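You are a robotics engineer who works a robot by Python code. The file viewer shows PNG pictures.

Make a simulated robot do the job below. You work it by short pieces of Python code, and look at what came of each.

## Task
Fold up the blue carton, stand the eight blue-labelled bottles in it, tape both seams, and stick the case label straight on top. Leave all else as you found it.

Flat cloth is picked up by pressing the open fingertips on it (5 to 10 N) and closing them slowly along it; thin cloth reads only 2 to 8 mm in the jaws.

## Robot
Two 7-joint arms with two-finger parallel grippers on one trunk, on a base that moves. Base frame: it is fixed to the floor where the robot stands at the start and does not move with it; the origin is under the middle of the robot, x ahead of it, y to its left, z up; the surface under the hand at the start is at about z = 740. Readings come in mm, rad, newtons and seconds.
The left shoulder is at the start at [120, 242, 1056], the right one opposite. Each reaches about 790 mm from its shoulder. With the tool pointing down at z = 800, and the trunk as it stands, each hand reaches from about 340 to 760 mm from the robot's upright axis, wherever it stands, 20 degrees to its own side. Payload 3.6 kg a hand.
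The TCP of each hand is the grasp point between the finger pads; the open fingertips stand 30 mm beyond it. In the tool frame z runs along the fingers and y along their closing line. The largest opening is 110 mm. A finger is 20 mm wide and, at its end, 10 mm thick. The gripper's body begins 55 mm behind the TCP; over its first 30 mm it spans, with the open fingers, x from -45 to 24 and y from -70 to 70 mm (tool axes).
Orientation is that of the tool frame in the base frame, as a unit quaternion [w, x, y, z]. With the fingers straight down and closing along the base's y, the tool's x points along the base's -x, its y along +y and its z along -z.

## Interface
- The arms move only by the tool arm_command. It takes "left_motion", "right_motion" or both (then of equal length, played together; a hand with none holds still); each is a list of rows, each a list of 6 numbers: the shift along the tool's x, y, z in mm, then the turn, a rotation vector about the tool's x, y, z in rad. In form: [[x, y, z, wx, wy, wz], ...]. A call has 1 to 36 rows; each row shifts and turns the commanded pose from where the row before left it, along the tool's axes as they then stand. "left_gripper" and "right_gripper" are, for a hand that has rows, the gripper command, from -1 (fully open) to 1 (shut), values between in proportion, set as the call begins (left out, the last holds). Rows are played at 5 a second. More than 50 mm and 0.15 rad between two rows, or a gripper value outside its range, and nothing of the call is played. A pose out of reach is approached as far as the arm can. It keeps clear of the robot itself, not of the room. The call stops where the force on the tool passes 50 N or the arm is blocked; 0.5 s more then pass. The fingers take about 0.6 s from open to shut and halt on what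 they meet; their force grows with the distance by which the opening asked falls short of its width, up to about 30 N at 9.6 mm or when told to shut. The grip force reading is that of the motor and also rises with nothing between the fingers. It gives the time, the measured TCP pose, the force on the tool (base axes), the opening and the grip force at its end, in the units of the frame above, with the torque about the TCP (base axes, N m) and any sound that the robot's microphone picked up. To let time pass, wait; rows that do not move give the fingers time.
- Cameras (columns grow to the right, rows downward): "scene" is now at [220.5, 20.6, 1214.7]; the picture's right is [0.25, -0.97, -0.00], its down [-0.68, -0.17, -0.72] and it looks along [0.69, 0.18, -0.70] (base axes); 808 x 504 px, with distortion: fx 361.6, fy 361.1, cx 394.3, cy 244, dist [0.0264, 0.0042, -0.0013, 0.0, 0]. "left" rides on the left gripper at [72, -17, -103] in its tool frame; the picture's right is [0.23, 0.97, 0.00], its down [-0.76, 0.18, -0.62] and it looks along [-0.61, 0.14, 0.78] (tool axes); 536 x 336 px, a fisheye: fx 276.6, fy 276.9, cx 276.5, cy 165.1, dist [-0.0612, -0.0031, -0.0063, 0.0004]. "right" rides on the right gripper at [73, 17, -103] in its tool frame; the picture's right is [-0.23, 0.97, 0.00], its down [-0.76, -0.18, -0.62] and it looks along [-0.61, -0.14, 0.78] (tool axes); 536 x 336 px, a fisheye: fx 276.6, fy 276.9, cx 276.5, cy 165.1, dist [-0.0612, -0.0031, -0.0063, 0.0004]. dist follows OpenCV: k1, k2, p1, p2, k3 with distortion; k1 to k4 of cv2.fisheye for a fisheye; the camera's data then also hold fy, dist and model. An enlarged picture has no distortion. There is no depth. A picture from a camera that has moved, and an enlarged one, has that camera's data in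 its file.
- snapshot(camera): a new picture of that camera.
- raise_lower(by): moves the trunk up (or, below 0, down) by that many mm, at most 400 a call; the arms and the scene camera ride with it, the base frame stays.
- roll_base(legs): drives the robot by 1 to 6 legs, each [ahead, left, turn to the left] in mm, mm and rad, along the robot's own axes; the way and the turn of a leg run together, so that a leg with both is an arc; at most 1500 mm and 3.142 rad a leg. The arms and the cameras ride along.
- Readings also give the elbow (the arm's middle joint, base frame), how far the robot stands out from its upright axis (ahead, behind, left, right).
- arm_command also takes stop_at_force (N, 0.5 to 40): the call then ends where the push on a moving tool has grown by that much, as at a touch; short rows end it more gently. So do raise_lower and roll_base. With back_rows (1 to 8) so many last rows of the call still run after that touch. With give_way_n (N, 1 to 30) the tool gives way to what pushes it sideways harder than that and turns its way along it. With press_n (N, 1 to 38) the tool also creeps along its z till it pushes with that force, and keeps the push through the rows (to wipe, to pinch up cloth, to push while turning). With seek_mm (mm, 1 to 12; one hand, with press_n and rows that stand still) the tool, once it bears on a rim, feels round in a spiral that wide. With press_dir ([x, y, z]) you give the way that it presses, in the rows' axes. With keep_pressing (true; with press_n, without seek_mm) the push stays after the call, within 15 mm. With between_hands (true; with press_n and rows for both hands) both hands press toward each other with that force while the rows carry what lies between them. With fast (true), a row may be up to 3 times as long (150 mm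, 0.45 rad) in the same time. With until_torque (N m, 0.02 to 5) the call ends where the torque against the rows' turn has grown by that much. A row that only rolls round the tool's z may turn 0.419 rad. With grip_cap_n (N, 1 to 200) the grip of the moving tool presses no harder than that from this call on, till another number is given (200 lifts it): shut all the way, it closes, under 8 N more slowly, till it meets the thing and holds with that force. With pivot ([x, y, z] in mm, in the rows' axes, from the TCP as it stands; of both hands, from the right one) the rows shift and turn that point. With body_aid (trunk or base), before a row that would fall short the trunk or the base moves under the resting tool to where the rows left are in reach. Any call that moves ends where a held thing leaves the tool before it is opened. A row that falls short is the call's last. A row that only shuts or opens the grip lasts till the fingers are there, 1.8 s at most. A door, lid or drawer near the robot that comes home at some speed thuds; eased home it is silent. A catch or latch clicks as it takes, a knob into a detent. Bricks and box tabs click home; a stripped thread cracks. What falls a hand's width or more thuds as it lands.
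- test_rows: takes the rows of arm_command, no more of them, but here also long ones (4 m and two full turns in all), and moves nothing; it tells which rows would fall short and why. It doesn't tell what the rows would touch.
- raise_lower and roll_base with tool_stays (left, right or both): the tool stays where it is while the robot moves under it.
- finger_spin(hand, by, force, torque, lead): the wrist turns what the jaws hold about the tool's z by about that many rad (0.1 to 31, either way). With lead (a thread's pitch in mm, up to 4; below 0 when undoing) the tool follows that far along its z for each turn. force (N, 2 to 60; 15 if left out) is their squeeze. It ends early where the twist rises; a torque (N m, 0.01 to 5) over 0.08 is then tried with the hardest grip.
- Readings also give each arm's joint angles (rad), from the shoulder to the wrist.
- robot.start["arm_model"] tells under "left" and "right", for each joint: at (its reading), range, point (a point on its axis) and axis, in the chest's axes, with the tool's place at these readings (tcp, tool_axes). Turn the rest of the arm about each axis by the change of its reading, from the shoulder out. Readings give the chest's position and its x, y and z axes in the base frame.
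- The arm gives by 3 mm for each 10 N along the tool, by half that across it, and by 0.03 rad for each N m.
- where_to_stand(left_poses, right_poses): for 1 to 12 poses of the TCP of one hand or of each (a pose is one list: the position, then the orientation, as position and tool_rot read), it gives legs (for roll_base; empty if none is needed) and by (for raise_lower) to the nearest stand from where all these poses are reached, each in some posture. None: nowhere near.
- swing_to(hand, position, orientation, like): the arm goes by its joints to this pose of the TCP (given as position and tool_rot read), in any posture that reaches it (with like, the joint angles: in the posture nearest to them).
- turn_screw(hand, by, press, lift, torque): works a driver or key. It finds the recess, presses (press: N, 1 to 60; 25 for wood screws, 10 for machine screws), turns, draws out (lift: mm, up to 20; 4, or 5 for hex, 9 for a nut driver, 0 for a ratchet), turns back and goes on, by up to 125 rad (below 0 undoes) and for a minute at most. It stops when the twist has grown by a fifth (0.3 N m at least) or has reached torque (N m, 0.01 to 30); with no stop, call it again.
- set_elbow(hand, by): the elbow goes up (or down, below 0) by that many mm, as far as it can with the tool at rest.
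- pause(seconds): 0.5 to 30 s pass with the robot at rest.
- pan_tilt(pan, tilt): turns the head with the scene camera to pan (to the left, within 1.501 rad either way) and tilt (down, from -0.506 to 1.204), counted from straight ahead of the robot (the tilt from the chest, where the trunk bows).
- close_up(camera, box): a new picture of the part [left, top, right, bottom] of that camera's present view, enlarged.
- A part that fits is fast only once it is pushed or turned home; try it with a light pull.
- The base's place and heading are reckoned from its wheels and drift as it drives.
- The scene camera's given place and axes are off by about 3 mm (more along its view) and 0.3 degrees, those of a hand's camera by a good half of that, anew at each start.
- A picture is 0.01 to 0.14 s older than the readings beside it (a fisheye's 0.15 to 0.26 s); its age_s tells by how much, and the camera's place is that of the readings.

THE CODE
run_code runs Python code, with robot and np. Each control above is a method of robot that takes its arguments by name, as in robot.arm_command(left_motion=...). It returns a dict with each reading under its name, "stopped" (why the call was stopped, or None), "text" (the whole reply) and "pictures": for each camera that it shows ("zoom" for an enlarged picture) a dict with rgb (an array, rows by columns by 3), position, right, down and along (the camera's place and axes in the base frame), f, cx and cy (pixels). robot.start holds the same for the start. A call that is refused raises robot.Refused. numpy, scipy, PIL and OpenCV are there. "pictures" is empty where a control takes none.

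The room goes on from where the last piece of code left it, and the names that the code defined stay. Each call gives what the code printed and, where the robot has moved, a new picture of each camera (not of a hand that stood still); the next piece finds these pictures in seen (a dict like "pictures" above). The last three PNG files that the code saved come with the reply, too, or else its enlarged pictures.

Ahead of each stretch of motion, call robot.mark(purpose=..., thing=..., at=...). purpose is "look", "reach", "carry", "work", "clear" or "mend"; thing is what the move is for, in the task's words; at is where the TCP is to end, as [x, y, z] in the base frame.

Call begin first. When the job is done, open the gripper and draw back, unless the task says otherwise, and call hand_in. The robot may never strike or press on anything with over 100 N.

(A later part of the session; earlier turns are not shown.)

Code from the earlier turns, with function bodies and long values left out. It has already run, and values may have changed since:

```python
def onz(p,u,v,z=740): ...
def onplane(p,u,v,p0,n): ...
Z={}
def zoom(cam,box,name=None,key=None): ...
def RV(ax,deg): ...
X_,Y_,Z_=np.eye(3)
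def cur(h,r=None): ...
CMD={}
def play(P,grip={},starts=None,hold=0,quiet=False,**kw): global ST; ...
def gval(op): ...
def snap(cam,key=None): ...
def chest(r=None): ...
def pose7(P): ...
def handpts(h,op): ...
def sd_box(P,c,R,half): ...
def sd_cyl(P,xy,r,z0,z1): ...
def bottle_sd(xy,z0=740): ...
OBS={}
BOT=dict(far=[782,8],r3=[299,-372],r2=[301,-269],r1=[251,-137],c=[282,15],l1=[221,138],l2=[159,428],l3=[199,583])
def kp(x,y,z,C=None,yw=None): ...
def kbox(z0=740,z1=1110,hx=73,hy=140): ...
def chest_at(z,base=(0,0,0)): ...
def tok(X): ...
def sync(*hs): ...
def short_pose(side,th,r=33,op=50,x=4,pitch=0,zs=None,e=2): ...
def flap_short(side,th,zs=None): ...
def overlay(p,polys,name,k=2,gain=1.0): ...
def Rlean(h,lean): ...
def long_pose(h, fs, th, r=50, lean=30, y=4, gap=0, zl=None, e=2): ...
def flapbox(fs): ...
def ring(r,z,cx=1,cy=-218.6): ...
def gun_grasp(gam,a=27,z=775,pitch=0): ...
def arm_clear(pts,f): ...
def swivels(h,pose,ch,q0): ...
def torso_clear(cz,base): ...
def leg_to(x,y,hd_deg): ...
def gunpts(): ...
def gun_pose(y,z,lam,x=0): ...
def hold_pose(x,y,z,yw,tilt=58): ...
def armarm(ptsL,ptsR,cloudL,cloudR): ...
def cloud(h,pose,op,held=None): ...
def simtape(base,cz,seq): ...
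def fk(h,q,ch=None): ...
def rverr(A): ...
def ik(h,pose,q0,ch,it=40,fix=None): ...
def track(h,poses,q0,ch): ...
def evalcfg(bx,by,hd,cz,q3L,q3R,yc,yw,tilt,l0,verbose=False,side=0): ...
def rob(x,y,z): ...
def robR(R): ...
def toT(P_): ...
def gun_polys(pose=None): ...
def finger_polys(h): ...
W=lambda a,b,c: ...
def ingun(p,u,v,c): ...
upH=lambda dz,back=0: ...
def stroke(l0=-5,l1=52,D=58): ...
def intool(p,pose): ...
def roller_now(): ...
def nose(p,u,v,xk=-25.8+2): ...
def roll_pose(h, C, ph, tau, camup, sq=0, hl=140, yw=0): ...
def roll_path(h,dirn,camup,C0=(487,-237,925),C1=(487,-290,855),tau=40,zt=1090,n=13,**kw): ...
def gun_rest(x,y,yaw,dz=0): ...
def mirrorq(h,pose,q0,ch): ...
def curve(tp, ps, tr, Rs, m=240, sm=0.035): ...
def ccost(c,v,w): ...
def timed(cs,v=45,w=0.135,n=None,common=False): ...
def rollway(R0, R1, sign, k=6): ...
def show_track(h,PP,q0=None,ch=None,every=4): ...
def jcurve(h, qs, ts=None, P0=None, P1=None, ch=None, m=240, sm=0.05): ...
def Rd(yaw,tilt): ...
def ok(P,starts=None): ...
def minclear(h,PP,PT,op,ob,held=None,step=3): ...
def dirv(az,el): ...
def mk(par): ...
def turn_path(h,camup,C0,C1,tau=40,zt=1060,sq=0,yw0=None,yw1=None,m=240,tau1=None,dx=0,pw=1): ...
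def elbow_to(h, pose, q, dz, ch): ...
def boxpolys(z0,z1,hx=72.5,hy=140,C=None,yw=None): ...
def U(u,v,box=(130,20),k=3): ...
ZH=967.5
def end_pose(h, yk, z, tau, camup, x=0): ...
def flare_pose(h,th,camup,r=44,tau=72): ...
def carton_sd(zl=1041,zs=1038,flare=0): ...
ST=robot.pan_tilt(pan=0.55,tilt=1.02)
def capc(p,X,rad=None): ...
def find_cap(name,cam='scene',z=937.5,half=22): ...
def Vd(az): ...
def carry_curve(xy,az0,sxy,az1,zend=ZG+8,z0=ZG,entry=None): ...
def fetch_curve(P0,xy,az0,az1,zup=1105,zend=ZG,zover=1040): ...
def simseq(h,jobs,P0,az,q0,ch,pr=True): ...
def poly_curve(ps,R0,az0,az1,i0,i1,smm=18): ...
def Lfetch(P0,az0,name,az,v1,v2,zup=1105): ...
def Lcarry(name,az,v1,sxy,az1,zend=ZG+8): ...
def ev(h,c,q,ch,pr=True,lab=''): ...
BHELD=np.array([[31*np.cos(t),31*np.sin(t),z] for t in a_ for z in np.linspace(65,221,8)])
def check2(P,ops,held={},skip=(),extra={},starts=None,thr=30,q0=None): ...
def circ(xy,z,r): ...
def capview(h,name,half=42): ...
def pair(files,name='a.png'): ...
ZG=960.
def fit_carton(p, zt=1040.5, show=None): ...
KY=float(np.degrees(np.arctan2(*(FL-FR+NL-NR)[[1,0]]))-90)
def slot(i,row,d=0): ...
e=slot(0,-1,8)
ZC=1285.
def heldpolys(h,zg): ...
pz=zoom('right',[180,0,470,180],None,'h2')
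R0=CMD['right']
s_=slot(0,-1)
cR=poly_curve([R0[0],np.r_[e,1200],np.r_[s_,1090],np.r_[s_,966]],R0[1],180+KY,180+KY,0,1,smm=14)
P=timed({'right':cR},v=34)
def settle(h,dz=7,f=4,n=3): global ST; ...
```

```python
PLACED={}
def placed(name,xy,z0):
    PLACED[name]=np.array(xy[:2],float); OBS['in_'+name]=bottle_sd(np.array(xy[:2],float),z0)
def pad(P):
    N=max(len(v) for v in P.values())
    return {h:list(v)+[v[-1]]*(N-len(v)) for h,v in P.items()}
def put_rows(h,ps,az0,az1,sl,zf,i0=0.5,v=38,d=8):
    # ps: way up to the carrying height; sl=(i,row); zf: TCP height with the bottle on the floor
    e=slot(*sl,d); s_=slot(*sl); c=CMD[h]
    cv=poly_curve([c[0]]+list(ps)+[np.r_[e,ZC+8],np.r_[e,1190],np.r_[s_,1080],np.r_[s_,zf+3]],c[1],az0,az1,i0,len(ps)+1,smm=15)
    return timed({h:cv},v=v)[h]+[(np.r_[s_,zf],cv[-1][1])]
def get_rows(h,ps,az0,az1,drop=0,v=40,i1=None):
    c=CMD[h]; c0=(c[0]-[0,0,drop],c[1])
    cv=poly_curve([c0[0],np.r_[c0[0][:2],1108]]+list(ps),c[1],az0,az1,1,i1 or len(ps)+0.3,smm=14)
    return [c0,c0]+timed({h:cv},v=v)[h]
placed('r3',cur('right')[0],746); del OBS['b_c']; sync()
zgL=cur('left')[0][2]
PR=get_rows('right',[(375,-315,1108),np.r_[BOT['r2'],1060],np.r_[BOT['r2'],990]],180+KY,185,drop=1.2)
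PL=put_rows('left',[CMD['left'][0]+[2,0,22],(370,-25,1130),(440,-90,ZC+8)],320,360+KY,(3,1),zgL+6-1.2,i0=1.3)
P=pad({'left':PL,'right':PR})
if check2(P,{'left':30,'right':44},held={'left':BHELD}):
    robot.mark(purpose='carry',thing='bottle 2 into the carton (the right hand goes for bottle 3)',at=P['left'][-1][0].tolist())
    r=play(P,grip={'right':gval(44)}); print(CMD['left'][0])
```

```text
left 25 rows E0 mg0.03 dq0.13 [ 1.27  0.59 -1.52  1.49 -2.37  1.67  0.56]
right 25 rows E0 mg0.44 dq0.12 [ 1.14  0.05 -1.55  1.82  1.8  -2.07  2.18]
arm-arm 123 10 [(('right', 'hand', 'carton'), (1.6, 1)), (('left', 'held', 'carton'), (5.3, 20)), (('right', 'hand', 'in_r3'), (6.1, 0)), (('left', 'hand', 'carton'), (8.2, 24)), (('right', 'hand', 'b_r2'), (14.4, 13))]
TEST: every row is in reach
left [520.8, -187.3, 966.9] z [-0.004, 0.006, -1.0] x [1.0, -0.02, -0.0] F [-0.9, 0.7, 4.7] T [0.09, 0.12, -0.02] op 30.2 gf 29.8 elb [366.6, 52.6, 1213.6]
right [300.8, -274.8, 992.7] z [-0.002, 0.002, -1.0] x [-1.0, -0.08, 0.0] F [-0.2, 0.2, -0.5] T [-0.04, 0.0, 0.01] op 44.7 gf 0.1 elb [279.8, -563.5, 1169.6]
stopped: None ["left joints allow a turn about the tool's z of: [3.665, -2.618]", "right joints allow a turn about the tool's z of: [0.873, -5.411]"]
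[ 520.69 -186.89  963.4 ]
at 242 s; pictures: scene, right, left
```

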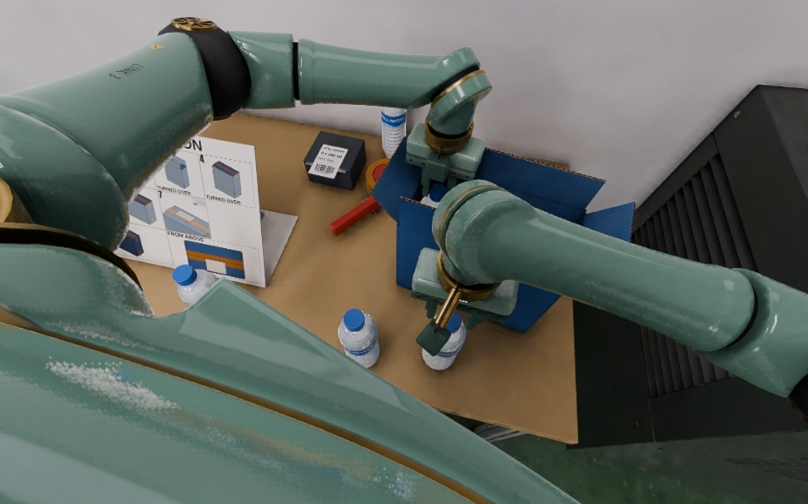

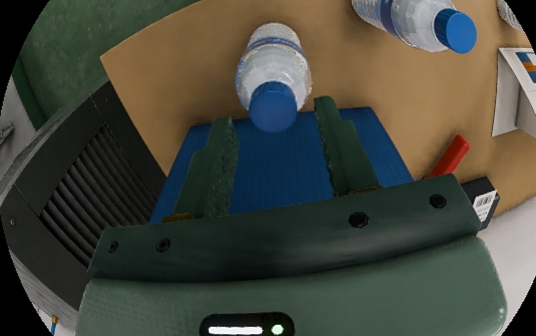

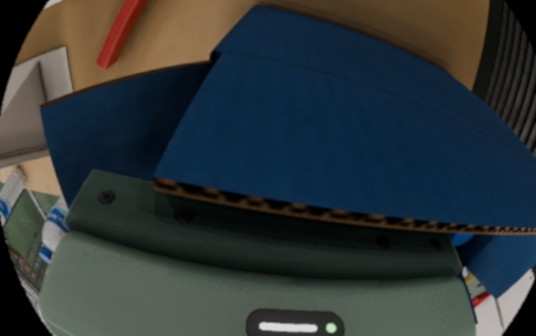

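```python
placed('c',cur('left')[0],747.5); sync()
L0=CMD['left']; R0=CMD['right']
PL=[L0,L0]+timed({'left':poly_curve([L0[0],L0[0]+[0,0,70],L0[0]+[-6,0,142]],L0[1],360+KY,360+KY,0,1)},v=42)['left']
PR=timed({'right':poly_curve([R0[0],np.r_[BOT['r2'],978],np.r_[BOT['r2'],ZG]],R0[1],185,185,0,1,smm=4)},n=len(PL))['right']
P={'left':PL,'right':PR}
if check2(P,{'left':44,'right':56}):
    robot.mark(purpose='reach',thing='bottle 3 (the left hand lets go of bottle 2)',at=PR[-1][0].tolist())
    r=play(P,grip={'left':gval(44),'right':gval(56)})
sync(); del OBS['b_r2']
zgR=cur('right')[0][2]; R0=CMD['right']; L0=CMD['left']; xy=np.array(BOT['l1'])
PR=[R0]*3+put_rows('right',[R0[0]+[0,0,150],R0[0]+[25,-5,ZC+8-zgR]],185,180+KY,(1,-1),zgR+4.5-1)
cL=poly_curve([L0[0],(440,-60,1112),(350,90,1100),np.r_[xy+[35,-3],1020],np.r_[xy+[12,-1],990]],L0[1],360+KY,375,0.3,3,smm=16)
PL=timed({'left':cL},v=40)['left']
P=pad({'left':PL,'right':PR})
good=check2(P,{'left':60,'right':30},held={'right':BHELD})
```

```text
left 7 rows E0 mg0.50 dq0.07 [ 1.55  0.66 -1.49  1.65 -2.27  1.96  0.51]
right 7 rows E0 mg0.45 dq0.02 [ 1.08  0.05 -1.58  1.77  1.69 -2.01  2.11]
arm-arm 128 5 [(('left', 'hand', 'carton'), (4.8, 0)), (('left', 'hand', 'in_c'), (6.1, 0)), (('right', 'hand', 'b_r2'), (12.0, 6))]
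TEST: every row is in reach
left [515.8, -187.3, 1106.5] z [0.002, -0.008, -1.0] x [1.0, -0.02, 0.0] F [-1.2, 0.1, -1.4] T [-0.02, 0.03, -0.01] op 44.2 gf 0.0 elb [374.3, 69.9, 1291.2]
right [304.1, -273.1, 957.0] z [-0.002, 0.002, -1.0] x [-1.0, -0.09, 0.0] F [-0.4, -0.3, -0.9] T [-0.02, 0.02, 0.01] op 56.0 gf 0.0 elb [267.3, -561.9, 1146.7]
stopped: None ["left joints allow a turn about the tool's z of: [3.665, -2.793]", "right joints allow a turn about the tool's z of: [0.873, -5.061]"]
left 27 rows E0 mg0.10 dq0.14 [ 1.34  2.05 -1.95  2.41 -2.33  1.24  0.53]
right 27 rows E0 mg0.16 dq0.15 [ 1.07 -0.01 -1.28  1.25  1.61 -2.01  1.67]
arm-arm 124 1 [(('right', 'held', 'in_r3'), (3.7, 26)), (('right', 'held', 'carton'), (5.3, 26)), (('right', 'hand', 'carton'), (9.3, 26)), (('right', 'hand', 'in_r3'), (12.4, 26)), (('left', 'hand', 'b_l1'), (16.4, 26))]
TEST: every row is in reach
at 244 s; pictures: scene, right, left
```

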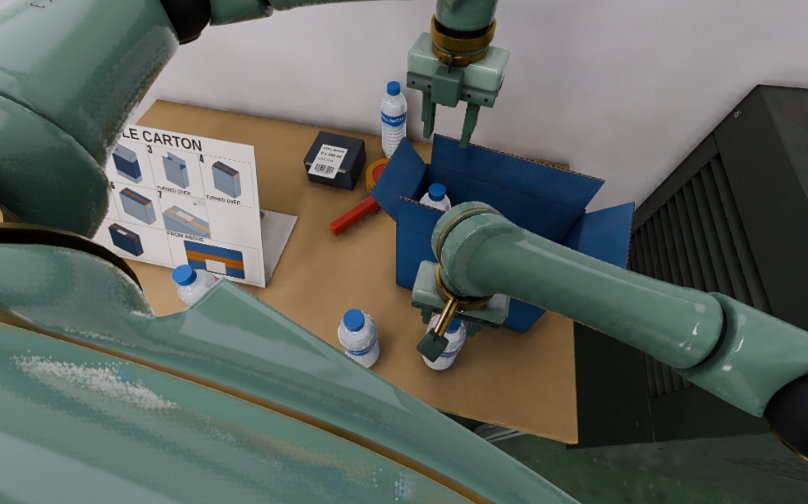

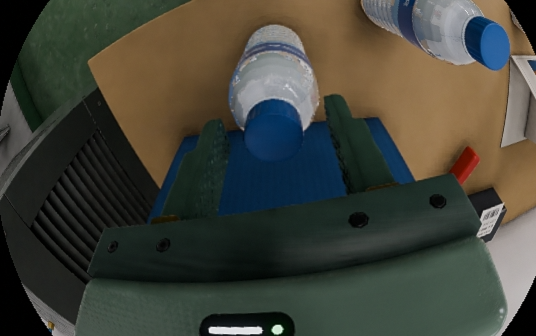

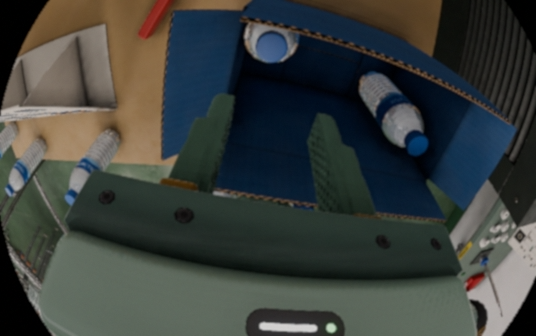

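```python
def slotpolys(): return [circ(v,953,15) for v in PLACED.values()]+boxpolys(747,1040.5,71.3,138.5)[:1]
overlay(seen['left'],slotpolys(),'a.png',k=2,gain=1.8)
if good:
    robot.mark(purpose='carry',thing='bottle 3 into the carton (the left hand goes for bottle 4)',at=P['right'][-1][0].tolist())
    r=play(P,grip={'left':gval(60),'right':1}); print(CMD['right'][0],zgR)
```

```text
left [235.5, 137.6, 987.3] z [0.004, -0.001, -1.0] x [0.97, 0.26, 0.0] F [0.4, -0.1, -0.8] T [0.02, -0.03, 0.0] op 60.3 gf 0.0 elb [21.9, 251.1, 1333.5]
right [450.9, -318.9, 960.2] z [0.004, -0.004, -1.0] x [-1.0, 0.01, -0.0] F [0.6, 0.1, -4.9] T [0.02, -0.01, 0.02] op 30.1 gf 29.5 elb [273.6, -545.9, 1154.6]
stopped: None ["left joints allow a turn about the tool's z of: [5.061, -3.142]", "right joints allow a turn about the tool's z of: [1.396, -4.538]"]
[ 451.05 -317.82  960.5 ] 957.0
at 250 s; pictures: scene, right, left, a.png
```

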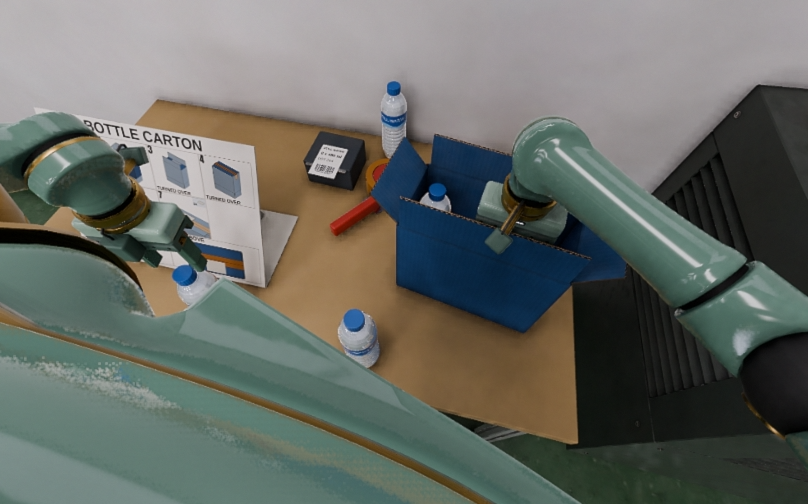

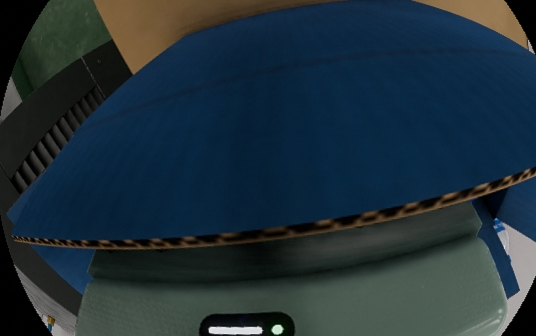

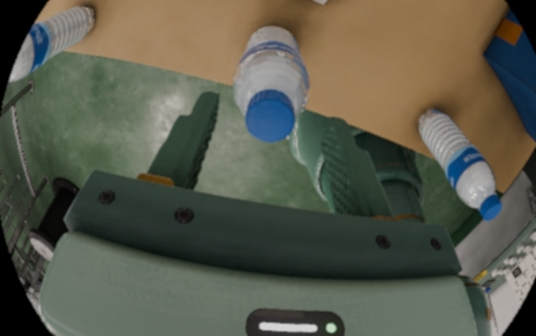

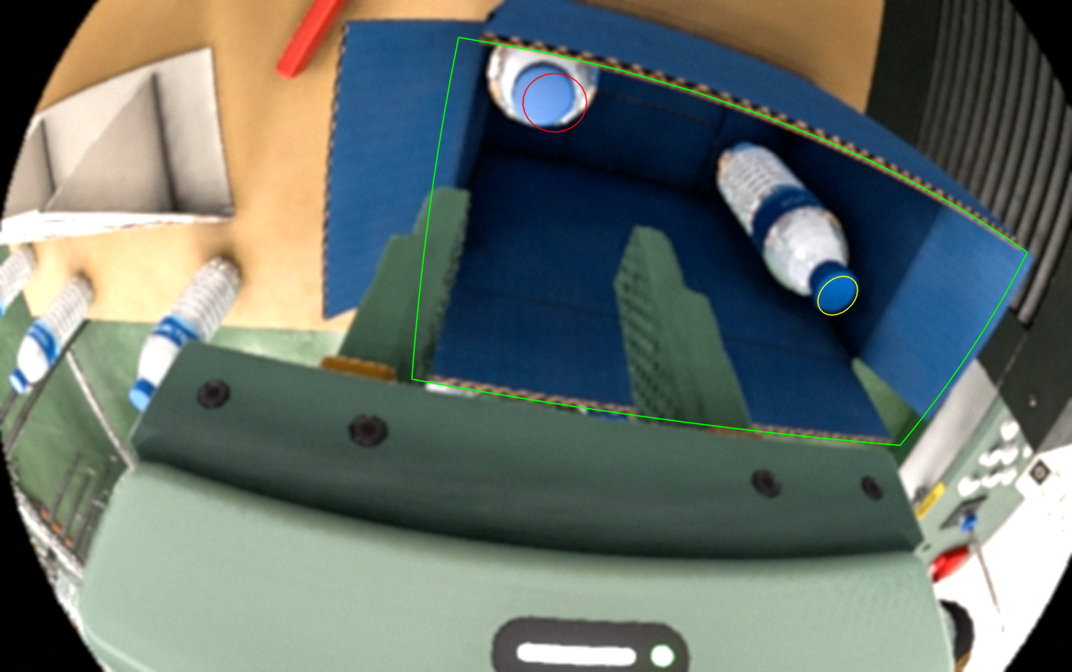

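```python
u,v,a=capc(seen['left'],np.r_[BOT['l1'],937.5]); X=onz(seen['left'],u,v,937); print('l1',X,BOT['l1'])
if np.linalg.norm(X[:2]-BOT['l1'])<6: BOT['l1']=((X[:2]+np.array(BOT['l1']))/2).tolist()
placed('r2',cur('right')[0],743.5); sync()
L0=CMD['left']; R0=CMD['right']; xy=np.array(BOT['l1']); Rl=(R0[0]-[0,0,1.5],R0[1])
PR=[Rl,Rl]+timed({'right':poly_curve([Rl[0],R0[0]+[0,0,70],R0[0]+[-6,2,148]],R0[1],180+KY,180+KY,0,1)},v=42)['right']
PL=timed({'left':poly_curve([L0[0],np.r_[xy+[3,0],974],np.r_[xy,ZG+1]],L0[1],375,375,0,1,smm=4)},n=len(PR))['left']
P={'left':PL,'right':PR}
if check2(P,{'left':60,'right':50}):
    robot.mark(purpose='reach',thing='bottle 4 (the right hand lets go of bottle 3)',at=PL[-1][0].tolist())
    r=play(P,grip={'right':gval(50)})
sync(); del OBS['b_l1']
zgL=cur('left')[0][2]; R0=CMD['right']; L0=CMD['left']; xy=np.array(BOT['r1'])
PL=[L0]*3+put_rows('left',[L0[0]+[2,0,22],(285,140,1110),(390,90,1250),(460,-60,ZC+8)],375,360+KY,(2,1),zgL+3.5-1,i0=1.3)
cR=poly_curve([R0[0],(350,-250,1108),np.r_[xy+[12,-12],1050],np.r_[xy,990]],R0[1],180+KY,185,0.3,2.3,smm=16)
PR=timed({'right':cR},v=34)['right']
P=pad({'left':PL,'right':PR})
good=check2(P,{'left':30,'right':60},held={'left':BHELD})
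```

```text
l1 [223.23 136.89 937.  ] [223.5, 136]
left 7 rows E0 mg0.12 dq0.02 [ 1.35  2.02 -2.09  2.37 -2.4   1.13  0.61]
right 7 rows E0 mg0.40 dq0.13 [ 1.38  0.03 -1.29  1.43  2.1  -2.26  1.99]
arm-arm 304 6 [(('right', 'hand', 'in_r3'), (4.9, 1)), (('right', 'hand', 'in_r2'), (7.0, 0)), (('right', 'hand', 'carton'), (8.3, 0)), (('left', 'hand', 'b_l1'), (13.0, 6))]
TEST: every row is in reach
left [222.3, 137.1, 964.4] z [0.001, 0.008, -1.0] x [0.97, 0.26, 0.0] F [-0.6, 0.1, 0.1] T [0.02, 0.01, -0.01] op 60.3 gf 0.1 elb [27.5, 254.5, 1327.3]
right [444.6, -313.4, 1111.0] z [-0.004, 0.0, -1.0] x [-1.0, 0.02, 0.0] F [0.0, 0.2, -0.8] T [0.0, -0.01, 0.0] op 50.3 gf 0.0 elb [306.3, -565.0, 1243.0]
stopped: None ["left joints allow a turn about the tool's z of: [4.887, -3.142]", "right joints allow a turn about the tool's z of: [1.745, -5.236]"]
left 33 rows E0 mg0.00 dq0.31 [ 1.02  0.34 -1.1   1.37 -2.86  2.04  0.33]
right 33 rows E0 mg0.03 dq0.08 [ 1.11 -0.38 -1.64  1.5   1.76 -2.04  2.29]
arm-arm 9 31 [(('left', 'held', 'in_c'), (2.3, 32)), (('left', 'held', 'carton'), (5.3, 32)), (('left', 'hand', 'carton'), (9.3, 32)), (('left', 'hand', 'in_c'), (14.8, 32)), (('right', 'hand', 'b_r1'), (19.2, 10)), (('left', 'held', 'in_r2'), (29.5, 26))]
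TEST: every row is in reach
at 252 s; pictures: scene, right, left
```

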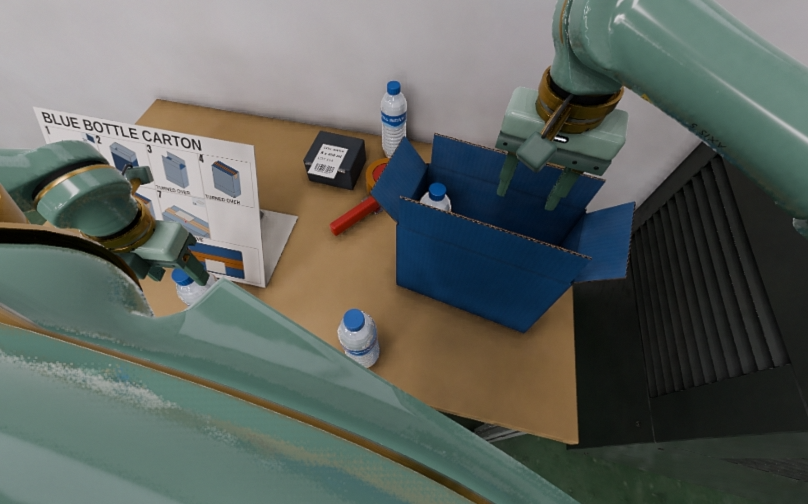

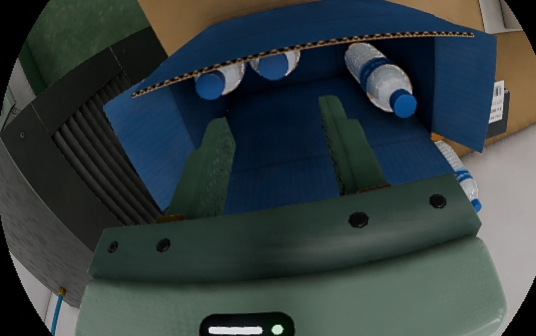

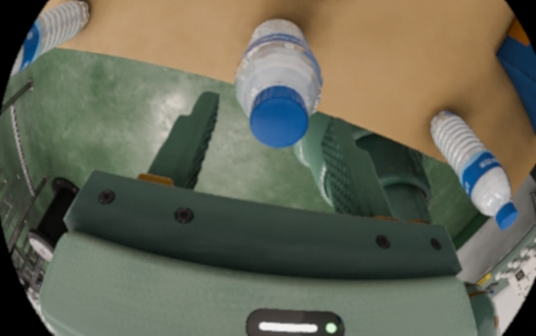

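```python
OBS['b_l1']=bottle_sd(BOT['l1'])
xy=np.array(BOT['r1'])
cR=poly_curve([R0[0],(350,-250,1108),np.r_[xy+[10,-10],1055],np.r_[xy,1015],np.r_[xy,ZG+1]],R0[1],180+KY,185,0.3,2.3,smm=14)
PR=timed({'right':cR},v=32)['right']
PL=[(np.r_[BOT['l1'],959.5],Vd(375))]*len(PR)
P={'left':PL,'right':PR}
if check2(P,{'left':60,'right':60}):
    robot.mark(purpose='reach',thing='bottle 5',at=PR[-1][0].tolist())
    r=play(P,grip={'right':gval(60)})
u,v,a=capc(snap('right'),np.r_[BOT['r1'],937.5]); print(onz(snap('right'),u,v,937),BOT['r1'],a)
```

```text
left 13 rows E0 mg0.15 dq0.00 [ 1.35  2.01 -2.09  2.36 -2.4   1.13  0.62]
right 13 rows E0 mg0.02 dq0.10 [ 1.08 -0.37 -1.7   1.45  1.69 -1.94  2.22]
arm-arm 106 9 [(('left', 'hand', 'b_l1'), (11.5, 0)), (('right', 'hand', 'b_r1'), (13.0, 12))]
TEST: every row is in reach
left [221.4, 137.2, 958.0] z [-0.005, -0.005, -1.0] x [0.97, 0.26, -0.01] F [0.5, 0.4, 0.1] T [0.01, -0.04, 0.0] op 60.3 gf 0.1 elb [28.3, 259.2, 1326.1]
right [253.3, -142.7, 957.5] z [0.0, -0.004, -1.0] x [-1.0, -0.08, 0.0] F [-0.1, -0.6, 0.5] T [-0.01, -0.01, 0.02] op 60.1 gf 0.0 elb [256.6, -431.8, 1151.0]
stopped: None ["left joints allow a turn about the tool's z of: [4.887, -3.142]", "right joints allow a turn about the tool's z of: [0.698, -5.236]"]
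[ 274.99 -153.01  937.  ] [254, -141] 6476
at 255 s; pictures: scene, right, left
```

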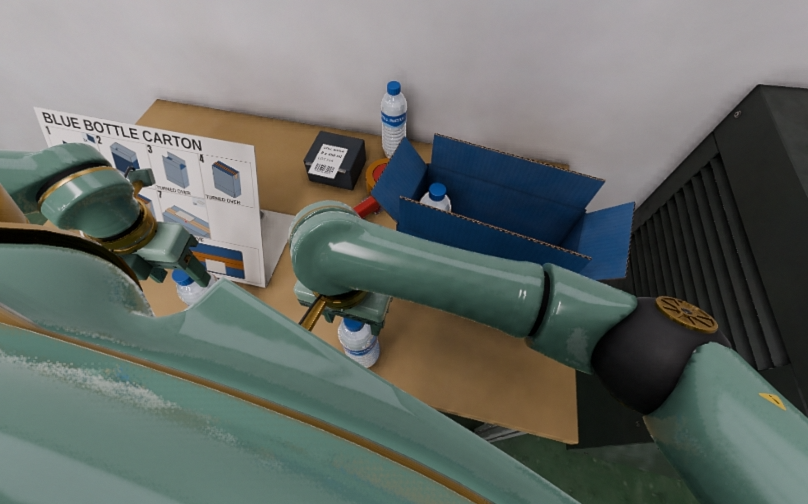

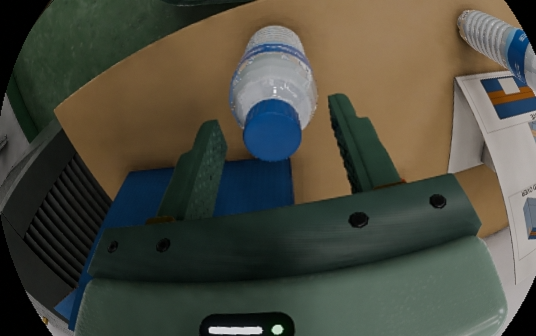

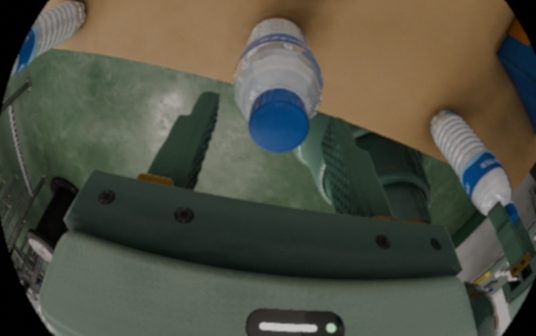

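```python
sync(); del OBS['b_r1']; del OBS['b_l1']
zgR=cur('right')[0][2]; zgL=cur('left')[0][2]; R0=CMD['right']; L0=CMD['left']
PR=[R0]*3+put_rows('right',[R0[0]+[0,-1,25],(280,-215,1130),(335,-265,ZC+8)],185,180+KY,(2,-1),zgR+3.2-1.5,i0=1.2)
P=pad({'left':[L0],'right':PR})
if check2(P,{'left':30,'right':30},held={'right':BHELD,'left':BHELD}):
    robot.mark(purpose='carry',thing='bottle 5 into the carton',at=PR[-1][0].tolist())
    r=play(P,grip={'left':1,'right':1}); print(CMD['right'][0],zgR,ST['right_joint angles'])
```

```text
left 27 rows E0 mg0.15 dq0.00 [ 1.34  2.02 -2.09  2.36 -2.39  1.12  0.6 ]
right 27 rows E0 mg0.03 dq0.21 [ 1.16 -0.21 -1.42  1.02  1.64 -1.85  1.64]
arm-arm 116 5 [(('right', 'held', 'in_r2'), (3.7, 26)), (('right', 'held', 'carton'), (5.3, 26)), (('right', 'hand', 'carton'), (9.3, 26)), (('right', 'hand', 'in_r2'), (13.3, 26)), (('right', 'held', 'in_c'), (28.9, 20))]
TEST: every row is in reach
left [221.7, 136.6, 959.1] z [-0.005, -0.005, -1.0] x [0.97, 0.26, -0.01] F [0.9, -0.4, 0.0] T [-0.02, 0.01, 0.01] op 30.3 gf 30.0 elb [29.9, 257.1, 1323.9]
right [456.5, -249.6, 960.0] z [0.002, 0.006, -1.0] x [-1.0, 0.01, -0.0] F [-0.4, -0.3, -2.8] T [-0.01, 0.03, -0.01] op 30.1 gf 30.5 elb [281.6, -483.6, 1177.6]
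stopped: None ["left joints allow a turn about the tool's z of: [4.887, -3.142]", "right joints allow a turn about the tool's z of: [1.396, -4.538]"]
[ 452.39 -251.23  959.2 ] 957.5 [1.155, -0.211, -1.414, 1.014, 1.632, -1.848, 1.62]
at 261 s; pictures: scene, right, left
```

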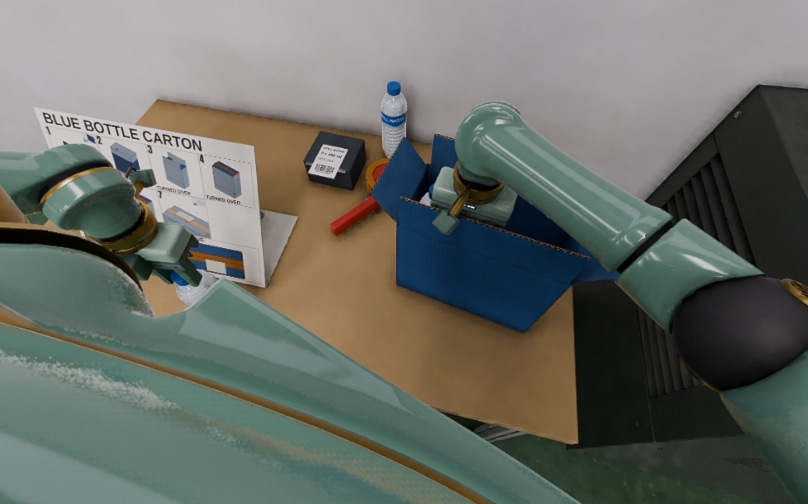

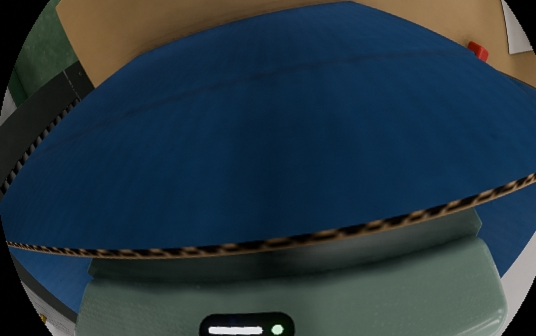

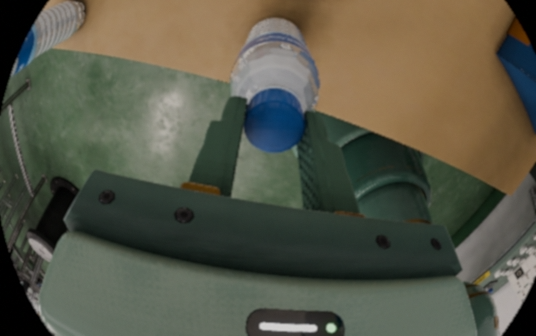

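```python
placed('r1',cur('right')[0],743); sync(); R0=CMD['right']; L0=CMD['left']; zgL=L0[0][2]
def slot(i,row,d=0): return kp(row*((35 if row>0 else 33.5)-d),[-100+d,-33.3,33.3,100-d][i]-0.5*row,0)[:2]
best=[]
for ps in ([(285,140,1110),(390,90,1250),(460,-60,ZC+8)],[(290,140,1110),(440,110,1230),(530,-60,ZC+8)],[(290,140,1110),(420,60,1200),(500,-90,ZC+8)],[(280,120,1090),(380,10,1150),(470,-100,ZC+8)],[(270,120,1060),(360,0,1080),(450,-70,1180),(490,-100,ZC+8)]):
    PL=[L0]+put_rows('left',[L0[0]+[2,0,22]]+ps,375,360+KY,(2,1),zgL+2.5-1.2,i0=1.3,d=4)
    Q,PT,E,mg,dq=track('left',PL,np.array(ST['left_joint angles']),chest()); print(len(PL),round(E),round(mg,2),round(dq,2),Q[-1],Q[:,4].min()); best.append((mg-dq*0.3,PL))
PL=max(best,key=lambda b:b[0])[1]
PR=get_rows('right',[(450,-400,1160),(440,-520,1190)],180+KY,262,drop=0.8,i1=3)
P=pad({'left':PL,'right':PR})
good=check2(P,{'left':30,'right':44},held={'left':BHELD})
```

```text
31 0 0.0 0.32 [ 1.02  0.34 -1.1   1.35 -2.86  2.03  0.33] -2.86234
32 0 0.05 0.23 [ 1.04  0.35 -1.14  1.35 -2.81  1.99  0.36] -2.811638822871615
31 0 0.09 0.17 [ 1.07  0.36 -1.19  1.35 -2.76  1.96  0.4 ] -2.757782823272258
30 0 0.06 0.15 [ 1.14  0.38 -1.31  1.35 -2.61  1.86  0.49] -2.6145369632073434
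30 0 0.05 0.15 [ 1.24  0.4  -1.47  1.35 -2.45  1.74  0.58] -2.447041524067
left 31 rows E0 mg0.09 dq0.17 [ 1.07  0.36 -1.19  1.35 -2.76  1.96  0.4 ]
right 31 rows E0 mg0.17 dq0.14 [ 1.41  0.52 -1.03  1.68  2.56 -2.69  0.61]
arm-arm 161 20 [(('left', 'held', 'in_r1'), (-0.9, 24)), (('left', 'held', 'in_c'), (2.3, 24)), (('left', 'held', 'carton'), (3.8, 26)), (('right', 'hand', 'in_r1'), (6.1, 2)), (('left', 'hand', 'carton'), (7.8, 30)), (('left', 'hand', 'in_c'), (10.4, 30)), (('right', 'hand', 'in_r2'), (10.5, 0)), (('right', 'hand', 'carton'), (12.0, 1)), (('left', 'held', 'card'), (24.7, 8)), (('left', 'hand', 'in_r1'), (24.7, 30)), (('right', 'hand', 'in_c'), (29.0, 0))]
TEST: every row is in reach
at 261 s; pictures: scene
```

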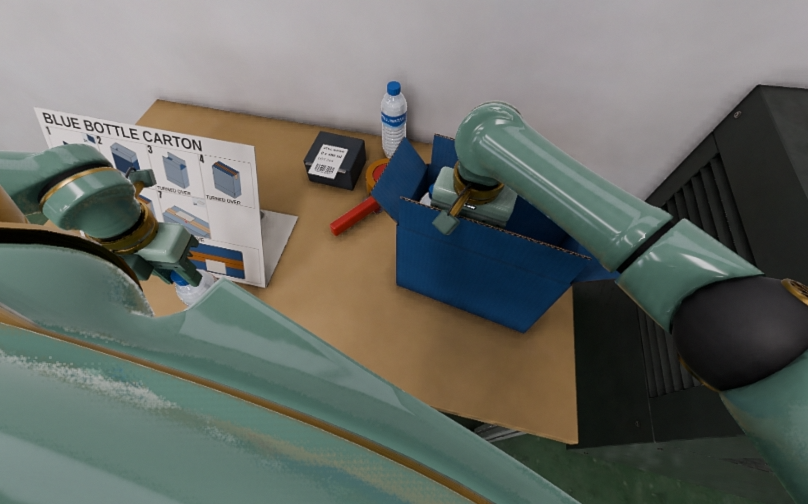

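```python
def over_rows(h,ps,az0,az1,sl,i0=0.5,v=38,d=3):
    e=slot(*sl,d); c=CMD[h]
    cv=poly_curve([c[0]]+list(ps)+[np.r_[e,ZC+8],np.r_[e,ZC-10]],c[1],az0,az1,i0,len(ps)+1,smm=15)
    return timed({h:cv},v=v)[h]
def down_rows(h,sl,zf,az,off=(0,0),d=3):
    e=slot(*sl,d)+off; s_=slot(*sl)+off; c=CMD[h]
    cv=poly_curve([c[0],np.r_[e,1235],np.r_[s_,1150],np.r_[s_,zf+4]],c[1],az,az,0,0.6,smm=12)
    return timed({h:cv},v=32)[h]+[(np.r_[s_,zf],cv[-1][1])]
PL=[L0]+over_rows('left',[L0[0]+[2,0,22],(270,120,1060),(360,0,1080),(450,-70,1180),(490,-100,ZC+8)],375,360+KY,(2,1),i0=1.3)
RPARK=(np.array([450,-520,1180.]),RV(Y_,-25)@Vd(268))
c0=(R0[0]-[0,0,0.8],R0[1])
cR=curve([0,0.32,0.62,1],[c0[0],np.r_[c0[0][:2],1108],(450,-390,1160),RPARK[0]],[0,0.3,1],[c0[1],c0[1],RPARK[1]],sm=0.03)
PR=[c0,c0]+timed({'right':cR},v=40)['right']
P=pad({'left':PL,'right':PR})
if check2(P,{'left':30,'right':44},held={'left':BHELD}):
    robot.mark(purpose='carry',thing='bottle 4 into the carton (the right hand lets go of bottle 5)',at=np.r_[slot(2,1),961].tolist())
    r=play(P,grip={'right':gval(44)}); print(CMD['left'][0],ST['left_joint angles'])
    pz=zoom('left',[130,0,420,180],None,'h2'); overlay(pz,heldpolys('left',zgL)+slotpolys(),'a.png',k=2,gain=1.6)
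```

```text
left 21 rows E0 mg0.05 dq0.15 [ 1.89  0.4  -1.46  1.37 -2.22  2.3   0.32]
right 21 rows E0 mg0.18 dq0.18 [ 1.08  0.5  -0.72  2.01  1.95 -2.6   0.34]
arm-arm 176 20 [(('left', 'held', 'carton'), (0.1, 13)), (('right', 'hand', 'in_r1'), (6.1, 2)), (('right', 'hand', 'in_r2'), (10.5, 0)), (('right', 'hand', 'carton'), (12.0, 1)), (('right', 'hand', 'in_c'), (29.0, 0))]
TEST: every row is in reach
left [517.1, -255.5, 1276.6] z [0.0, 0.004, -1.0] x [1.0, -0.03, -0.0] F [-0.1, -0.4, -4.2] T [-0.02, 0.02, 0.01] op 30.3 gf 30.0 elb [381.7, -7.9, 1395.7]
right [446.8, -520.0, 1181.9] z [0.425, -0.003, -0.905] x [-0.04, -1.0, -0.01] F [-0.6, 0.0, 0.4] T [0.01, 0.03, -0.02] op 44.4 gf 0.0 elb [222.4, -727.3, 1208.4]
stopped: None ["left joints allow a turn about the tool's z of: [3.316, -2.967]", "right joints allow a turn about the tool's z of: [2.793, -3.491]"]
[ 517.85 -253.55 1275.  ] [1.911, 0.401, -1.496, 1.375, -2.168, 2.264, 0.342]
at 267 s; pictures: scene, right, left, a.png
```

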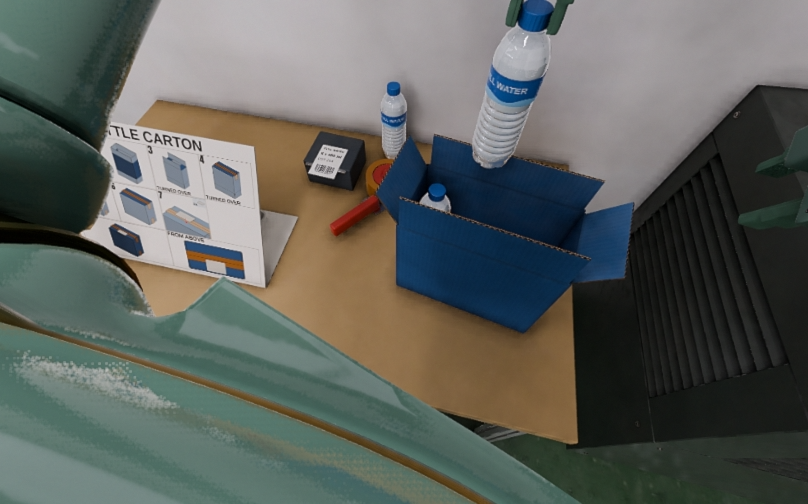

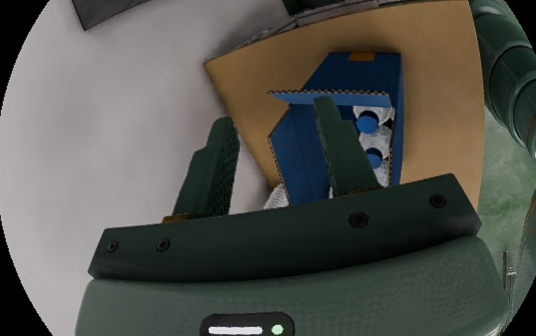

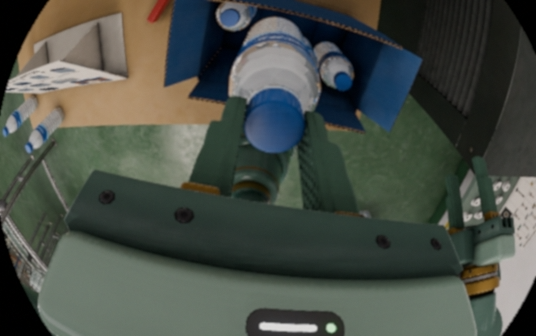

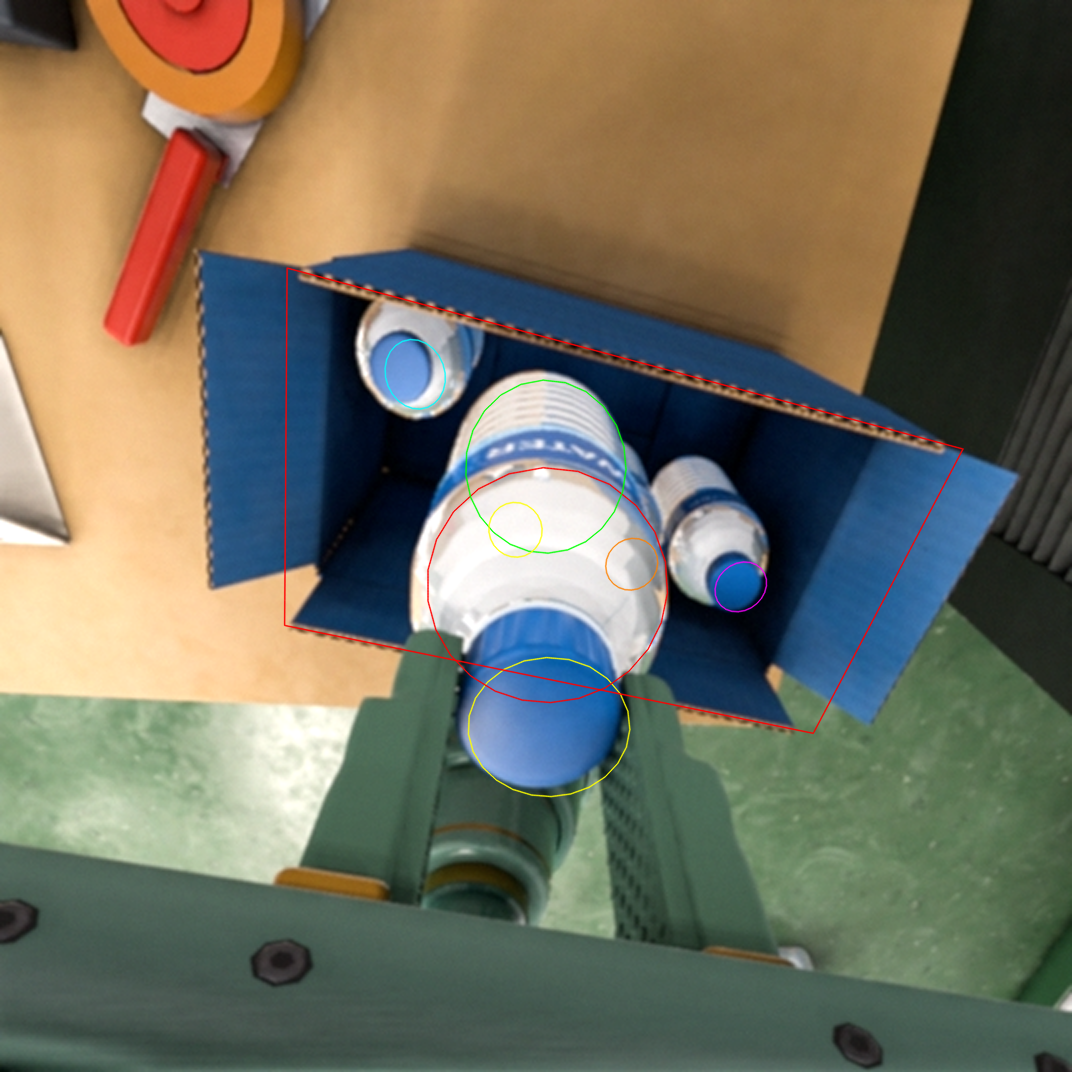

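```python
def flap_angles(p,uvs):
    out=[]
    for (u,v),xk,sd in uvs:
        X=tok(onplane(p,u,v,kp(xk,0,0),RV(Z_,KY)@X_)); out.append((X.round(1).tolist(),round(float(np.degrees(np.arctan2(sd*X[1]-138.5,X[2]-ZH))),1)))
    return out
print(flap_angles(seen['scene'],[((413.5,137.5),67.5,1),((378.5,192),-67.5,1),((634,203.5),67.5,-1),((626,276),-67.5,-1)]))
print('before',flap_angles(Z['k1'],[((104,61),67.5,1),((4,225),-67.5,1),((763,254),67.5,-1)]))
sync('left'); P={'left':down_rows('left',(2,1),zgL+2.5-1.2,360+KY,off=(-1,-1))}
if check2(P,{'left':30},held={'left':BHELD}):
    robot.mark(purpose='carry',thing='bottle 4 into the carton',at=P['left'][-1][0].tolist())
    r=play(P); print(CMD['left'][0],zgL,ST['left_joint angles'])
```

```text
[([67.5, 165.8, 1025.5], 25.2), ([-67.5, 170.1, 1031.8], 26.1), ([67.5, -185.9, 1018.1], 43.1), ([-67.5, -182.3, 1023.8], 37.9)]
before [([67.5, 181.4, 1021.0], 38.7), ([-67.5, 184.0, 1021.1], 40.3), ([67.5, -185.6, 1019.1], 42.4)]
left 13 rows E0 mg0.46 dq0.07 [ 1.26  0.4  -1.52  1.36 -2.4   1.7   0.62]
arm-arm 164 3 [(('left', 'held', 'in_r1'), (-0.3, 12)), (('left', 'held', 'in_c'), (3.3, 5)), (('left', 'held', 'carton'), (4.8, 12)), (('left', 'hand', 'carton'), (8.8, 12)), (('left', 'hand', 'in_c'), (11.5, 12)), (('left', 'hand', 'in_r1'), (23.6, 12))]
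TEST: every row is in reach
left [519.6, -255.2, 963.5] z [0.004, -0.006, -1.0] x [1.0, -0.02, 0.0] F [1.0, -0.8, -0.4] T [-0.01, 0.04, -0.04] op 30.3 gf 29.6 elb [374.8, -5.0, 1201.1]
right [446.6, -519.9, 1182.0] z [0.425, -0.003, -0.905] x [-0.04, -1.0, -0.01] F [0.2, 0.0, 0.6] T [-0.05, 0.02, 0.0] op 44.4 gf 0.2 elb [224.8, -728.1, 1208.6]
stopped: None ["left joints allow a turn about the tool's z of: [3.84, -2.618]"]
[ 519.85 -254.61  960.4 ] 959.1 [1.258, 0.408, -1.499, 1.379, -2.416, 1.709, 0.618]
at 270 s; pictures: scene, left
```

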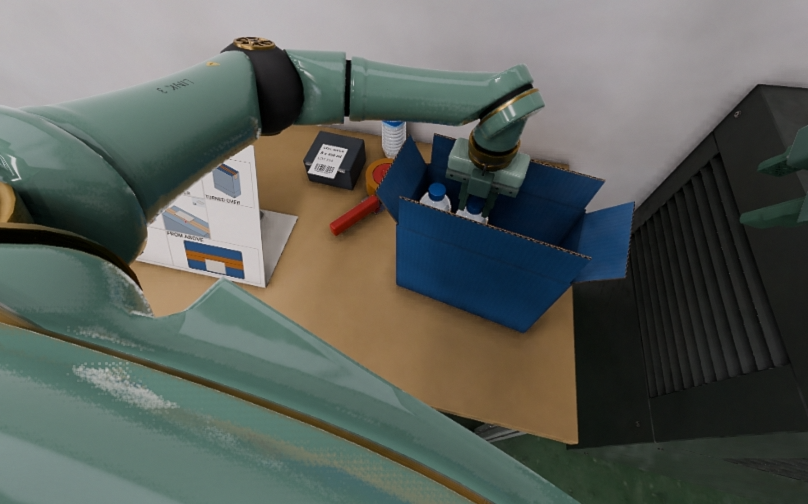

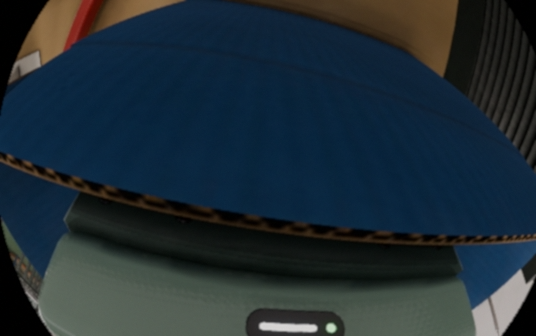

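```python
import io, contextlib
def gate(P,ops,allow={},mind=12,**kw):
    # check2, and also refuse where something comes nearer than mind (allow: own limits by obstacle prefix)
    buf=io.StringIO()
    with contextlib.redirect_stdout(buf): good=check2(P,ops,**kw)
    t=buf.getvalue(); print(t,end='')
    l=[x for x in t.split('\n') if x.startswith('arm-arm')][0]
    aa=int(l.split()[1]); items=eval(l[l.index('['):])
    for (h,part,k),(d,i) in items:
        lim=[v for kk,v in allow.items() if k.startswith(kk)]
        if d<(lim[0] if lim else mind): print('TOO NEAR',h,part,k,d,i); good=False
    if aa<20: print('ARMS NEAR'); good=False
    return good
def carton_sd(zl=1041,flare=(26,40)):
    R=RV(Z_,KY); parts=[(kp(s*71.3,0,(740+zl)/2),R,np.array([1.5,138,(zl-740)/2])) for s in (1,-1)]
    parts+=[(kp(0,s*138.5,(740+ZH)/2),R,np.array([72,1.5,(ZH-740)/2])) for s in (1,-1)]
    for s,fl in zip((1,-1),flare):
        t=np.radians(fl); parts.append((kp(0,s*(138.5+35*np.sin(t)),ZH+35*np.cos(t)),R@RV(X_,-s*fl),np.array([67.5,1.5,35.3])))
    return lambda P_: np.min([sd_box(P_,c,R_,hf) for c,R_,hf in parts],axis=0)
OBS['carton']=carton_sd()
placed('l1',cur('left')[0],744); sync('left'); xy=np.array(BOT['l2'],float)
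PL=get_rows('left',[(480,-40,1100),(390,190,1090),(270,370,1075),np.r_[xy+[10,-4],1045],np.r_[xy,1005]],360+KY,370,v=44)
P={'left':PL}; Q,PT=show_track('left',PL,every=4)
if gate(P,{'left':46},allow={'in_':3,'carton':4}):
    robot.mark(purpose='reach',thing='bottle 6',at=PL[-1][0].tolist())
    r=play(P,grip={'left':gval(46)}); print(ST['left_joint angles'])
```

```text
left rows 26 E0 margin 0.35 maxstep 0.13
   0 [ 1.26  0.41 -1.5   1.37 -2.41  1.71  0.61] [ 378.   -6. 1203.]
   4 [ 1.44  0.45 -1.48  1.49 -2.35  1.89  0.58] [ 390.    5. 1257.]
   8 [ 1.51  0.87 -1.46  1.82 -2.29  1.96  0.49] [ 344.  124. 1284.]
   12 [ 1.46  1.38 -1.45  2.   -2.21  1.87  0.26] [ 225.  228. 1297.]
   16 [ 1.41  1.8  -1.49  1.93 -2.1   1.71 -0.12] [ 101.  260. 1320.]
   20 [ 1.4   2.06 -1.61  1.66 -1.95  1.57 -0.56] [  21.  253. 1336.]
   24 [ 1.5   2.21 -1.88  1.42 -1.82  1.39 -0.88] [ -29.  239. 1321.]
   25 [ 1.55  2.2  -1.95  1.38 -1.81  1.35 -0.89] [ -27.  239. 1311.]
left 26 rows E0 mg0.35 dq0.13 [ 1.55  2.2  -1.95  1.38 -1.81  1.35 -0.89]
arm-arm 184 5 [(('left', 'hand', 'in_l1'), (7.0, 0)), (('left', 'hand', 'in_c'), (8.5, 1)), (('left', 'hand', 'carton'), (9.3, 0)), (('left', 'hand', 'in_r1'), (26.5, 1)), (('left', 'hand', 'b_l2'), (28.9, 25))]
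TEST: every row is in reach
left [158.1, 425.8, 1002.6] z [-0.004, 0.004, -1.0] x [0.99, 0.17, -0.0] F [0.4, 0.8, 0.1] T [-0.02, 0.02, 0.0] op 46.0 gf 0.0 elb [-30.2, 238.0, 1314.0]
right [445.9, -519.8, 1182.4] z [0.425, -0.003, -0.905] x [-0.04, -1.0, -0.01] F [0.8, 0.3, -0.8] T [0.0, 0.01, -0.01] op 44.4 gf 0.1 elb [224.8, -728.1, 1208.6]
stopped: None ["left joints allow a turn about the tool's z of: [2.094, -4.363]"]
[1.534, 2.213, -1.951, 1.408, -1.81, 1.335, -0.871]
at 276 s; pictures: scene, left
```

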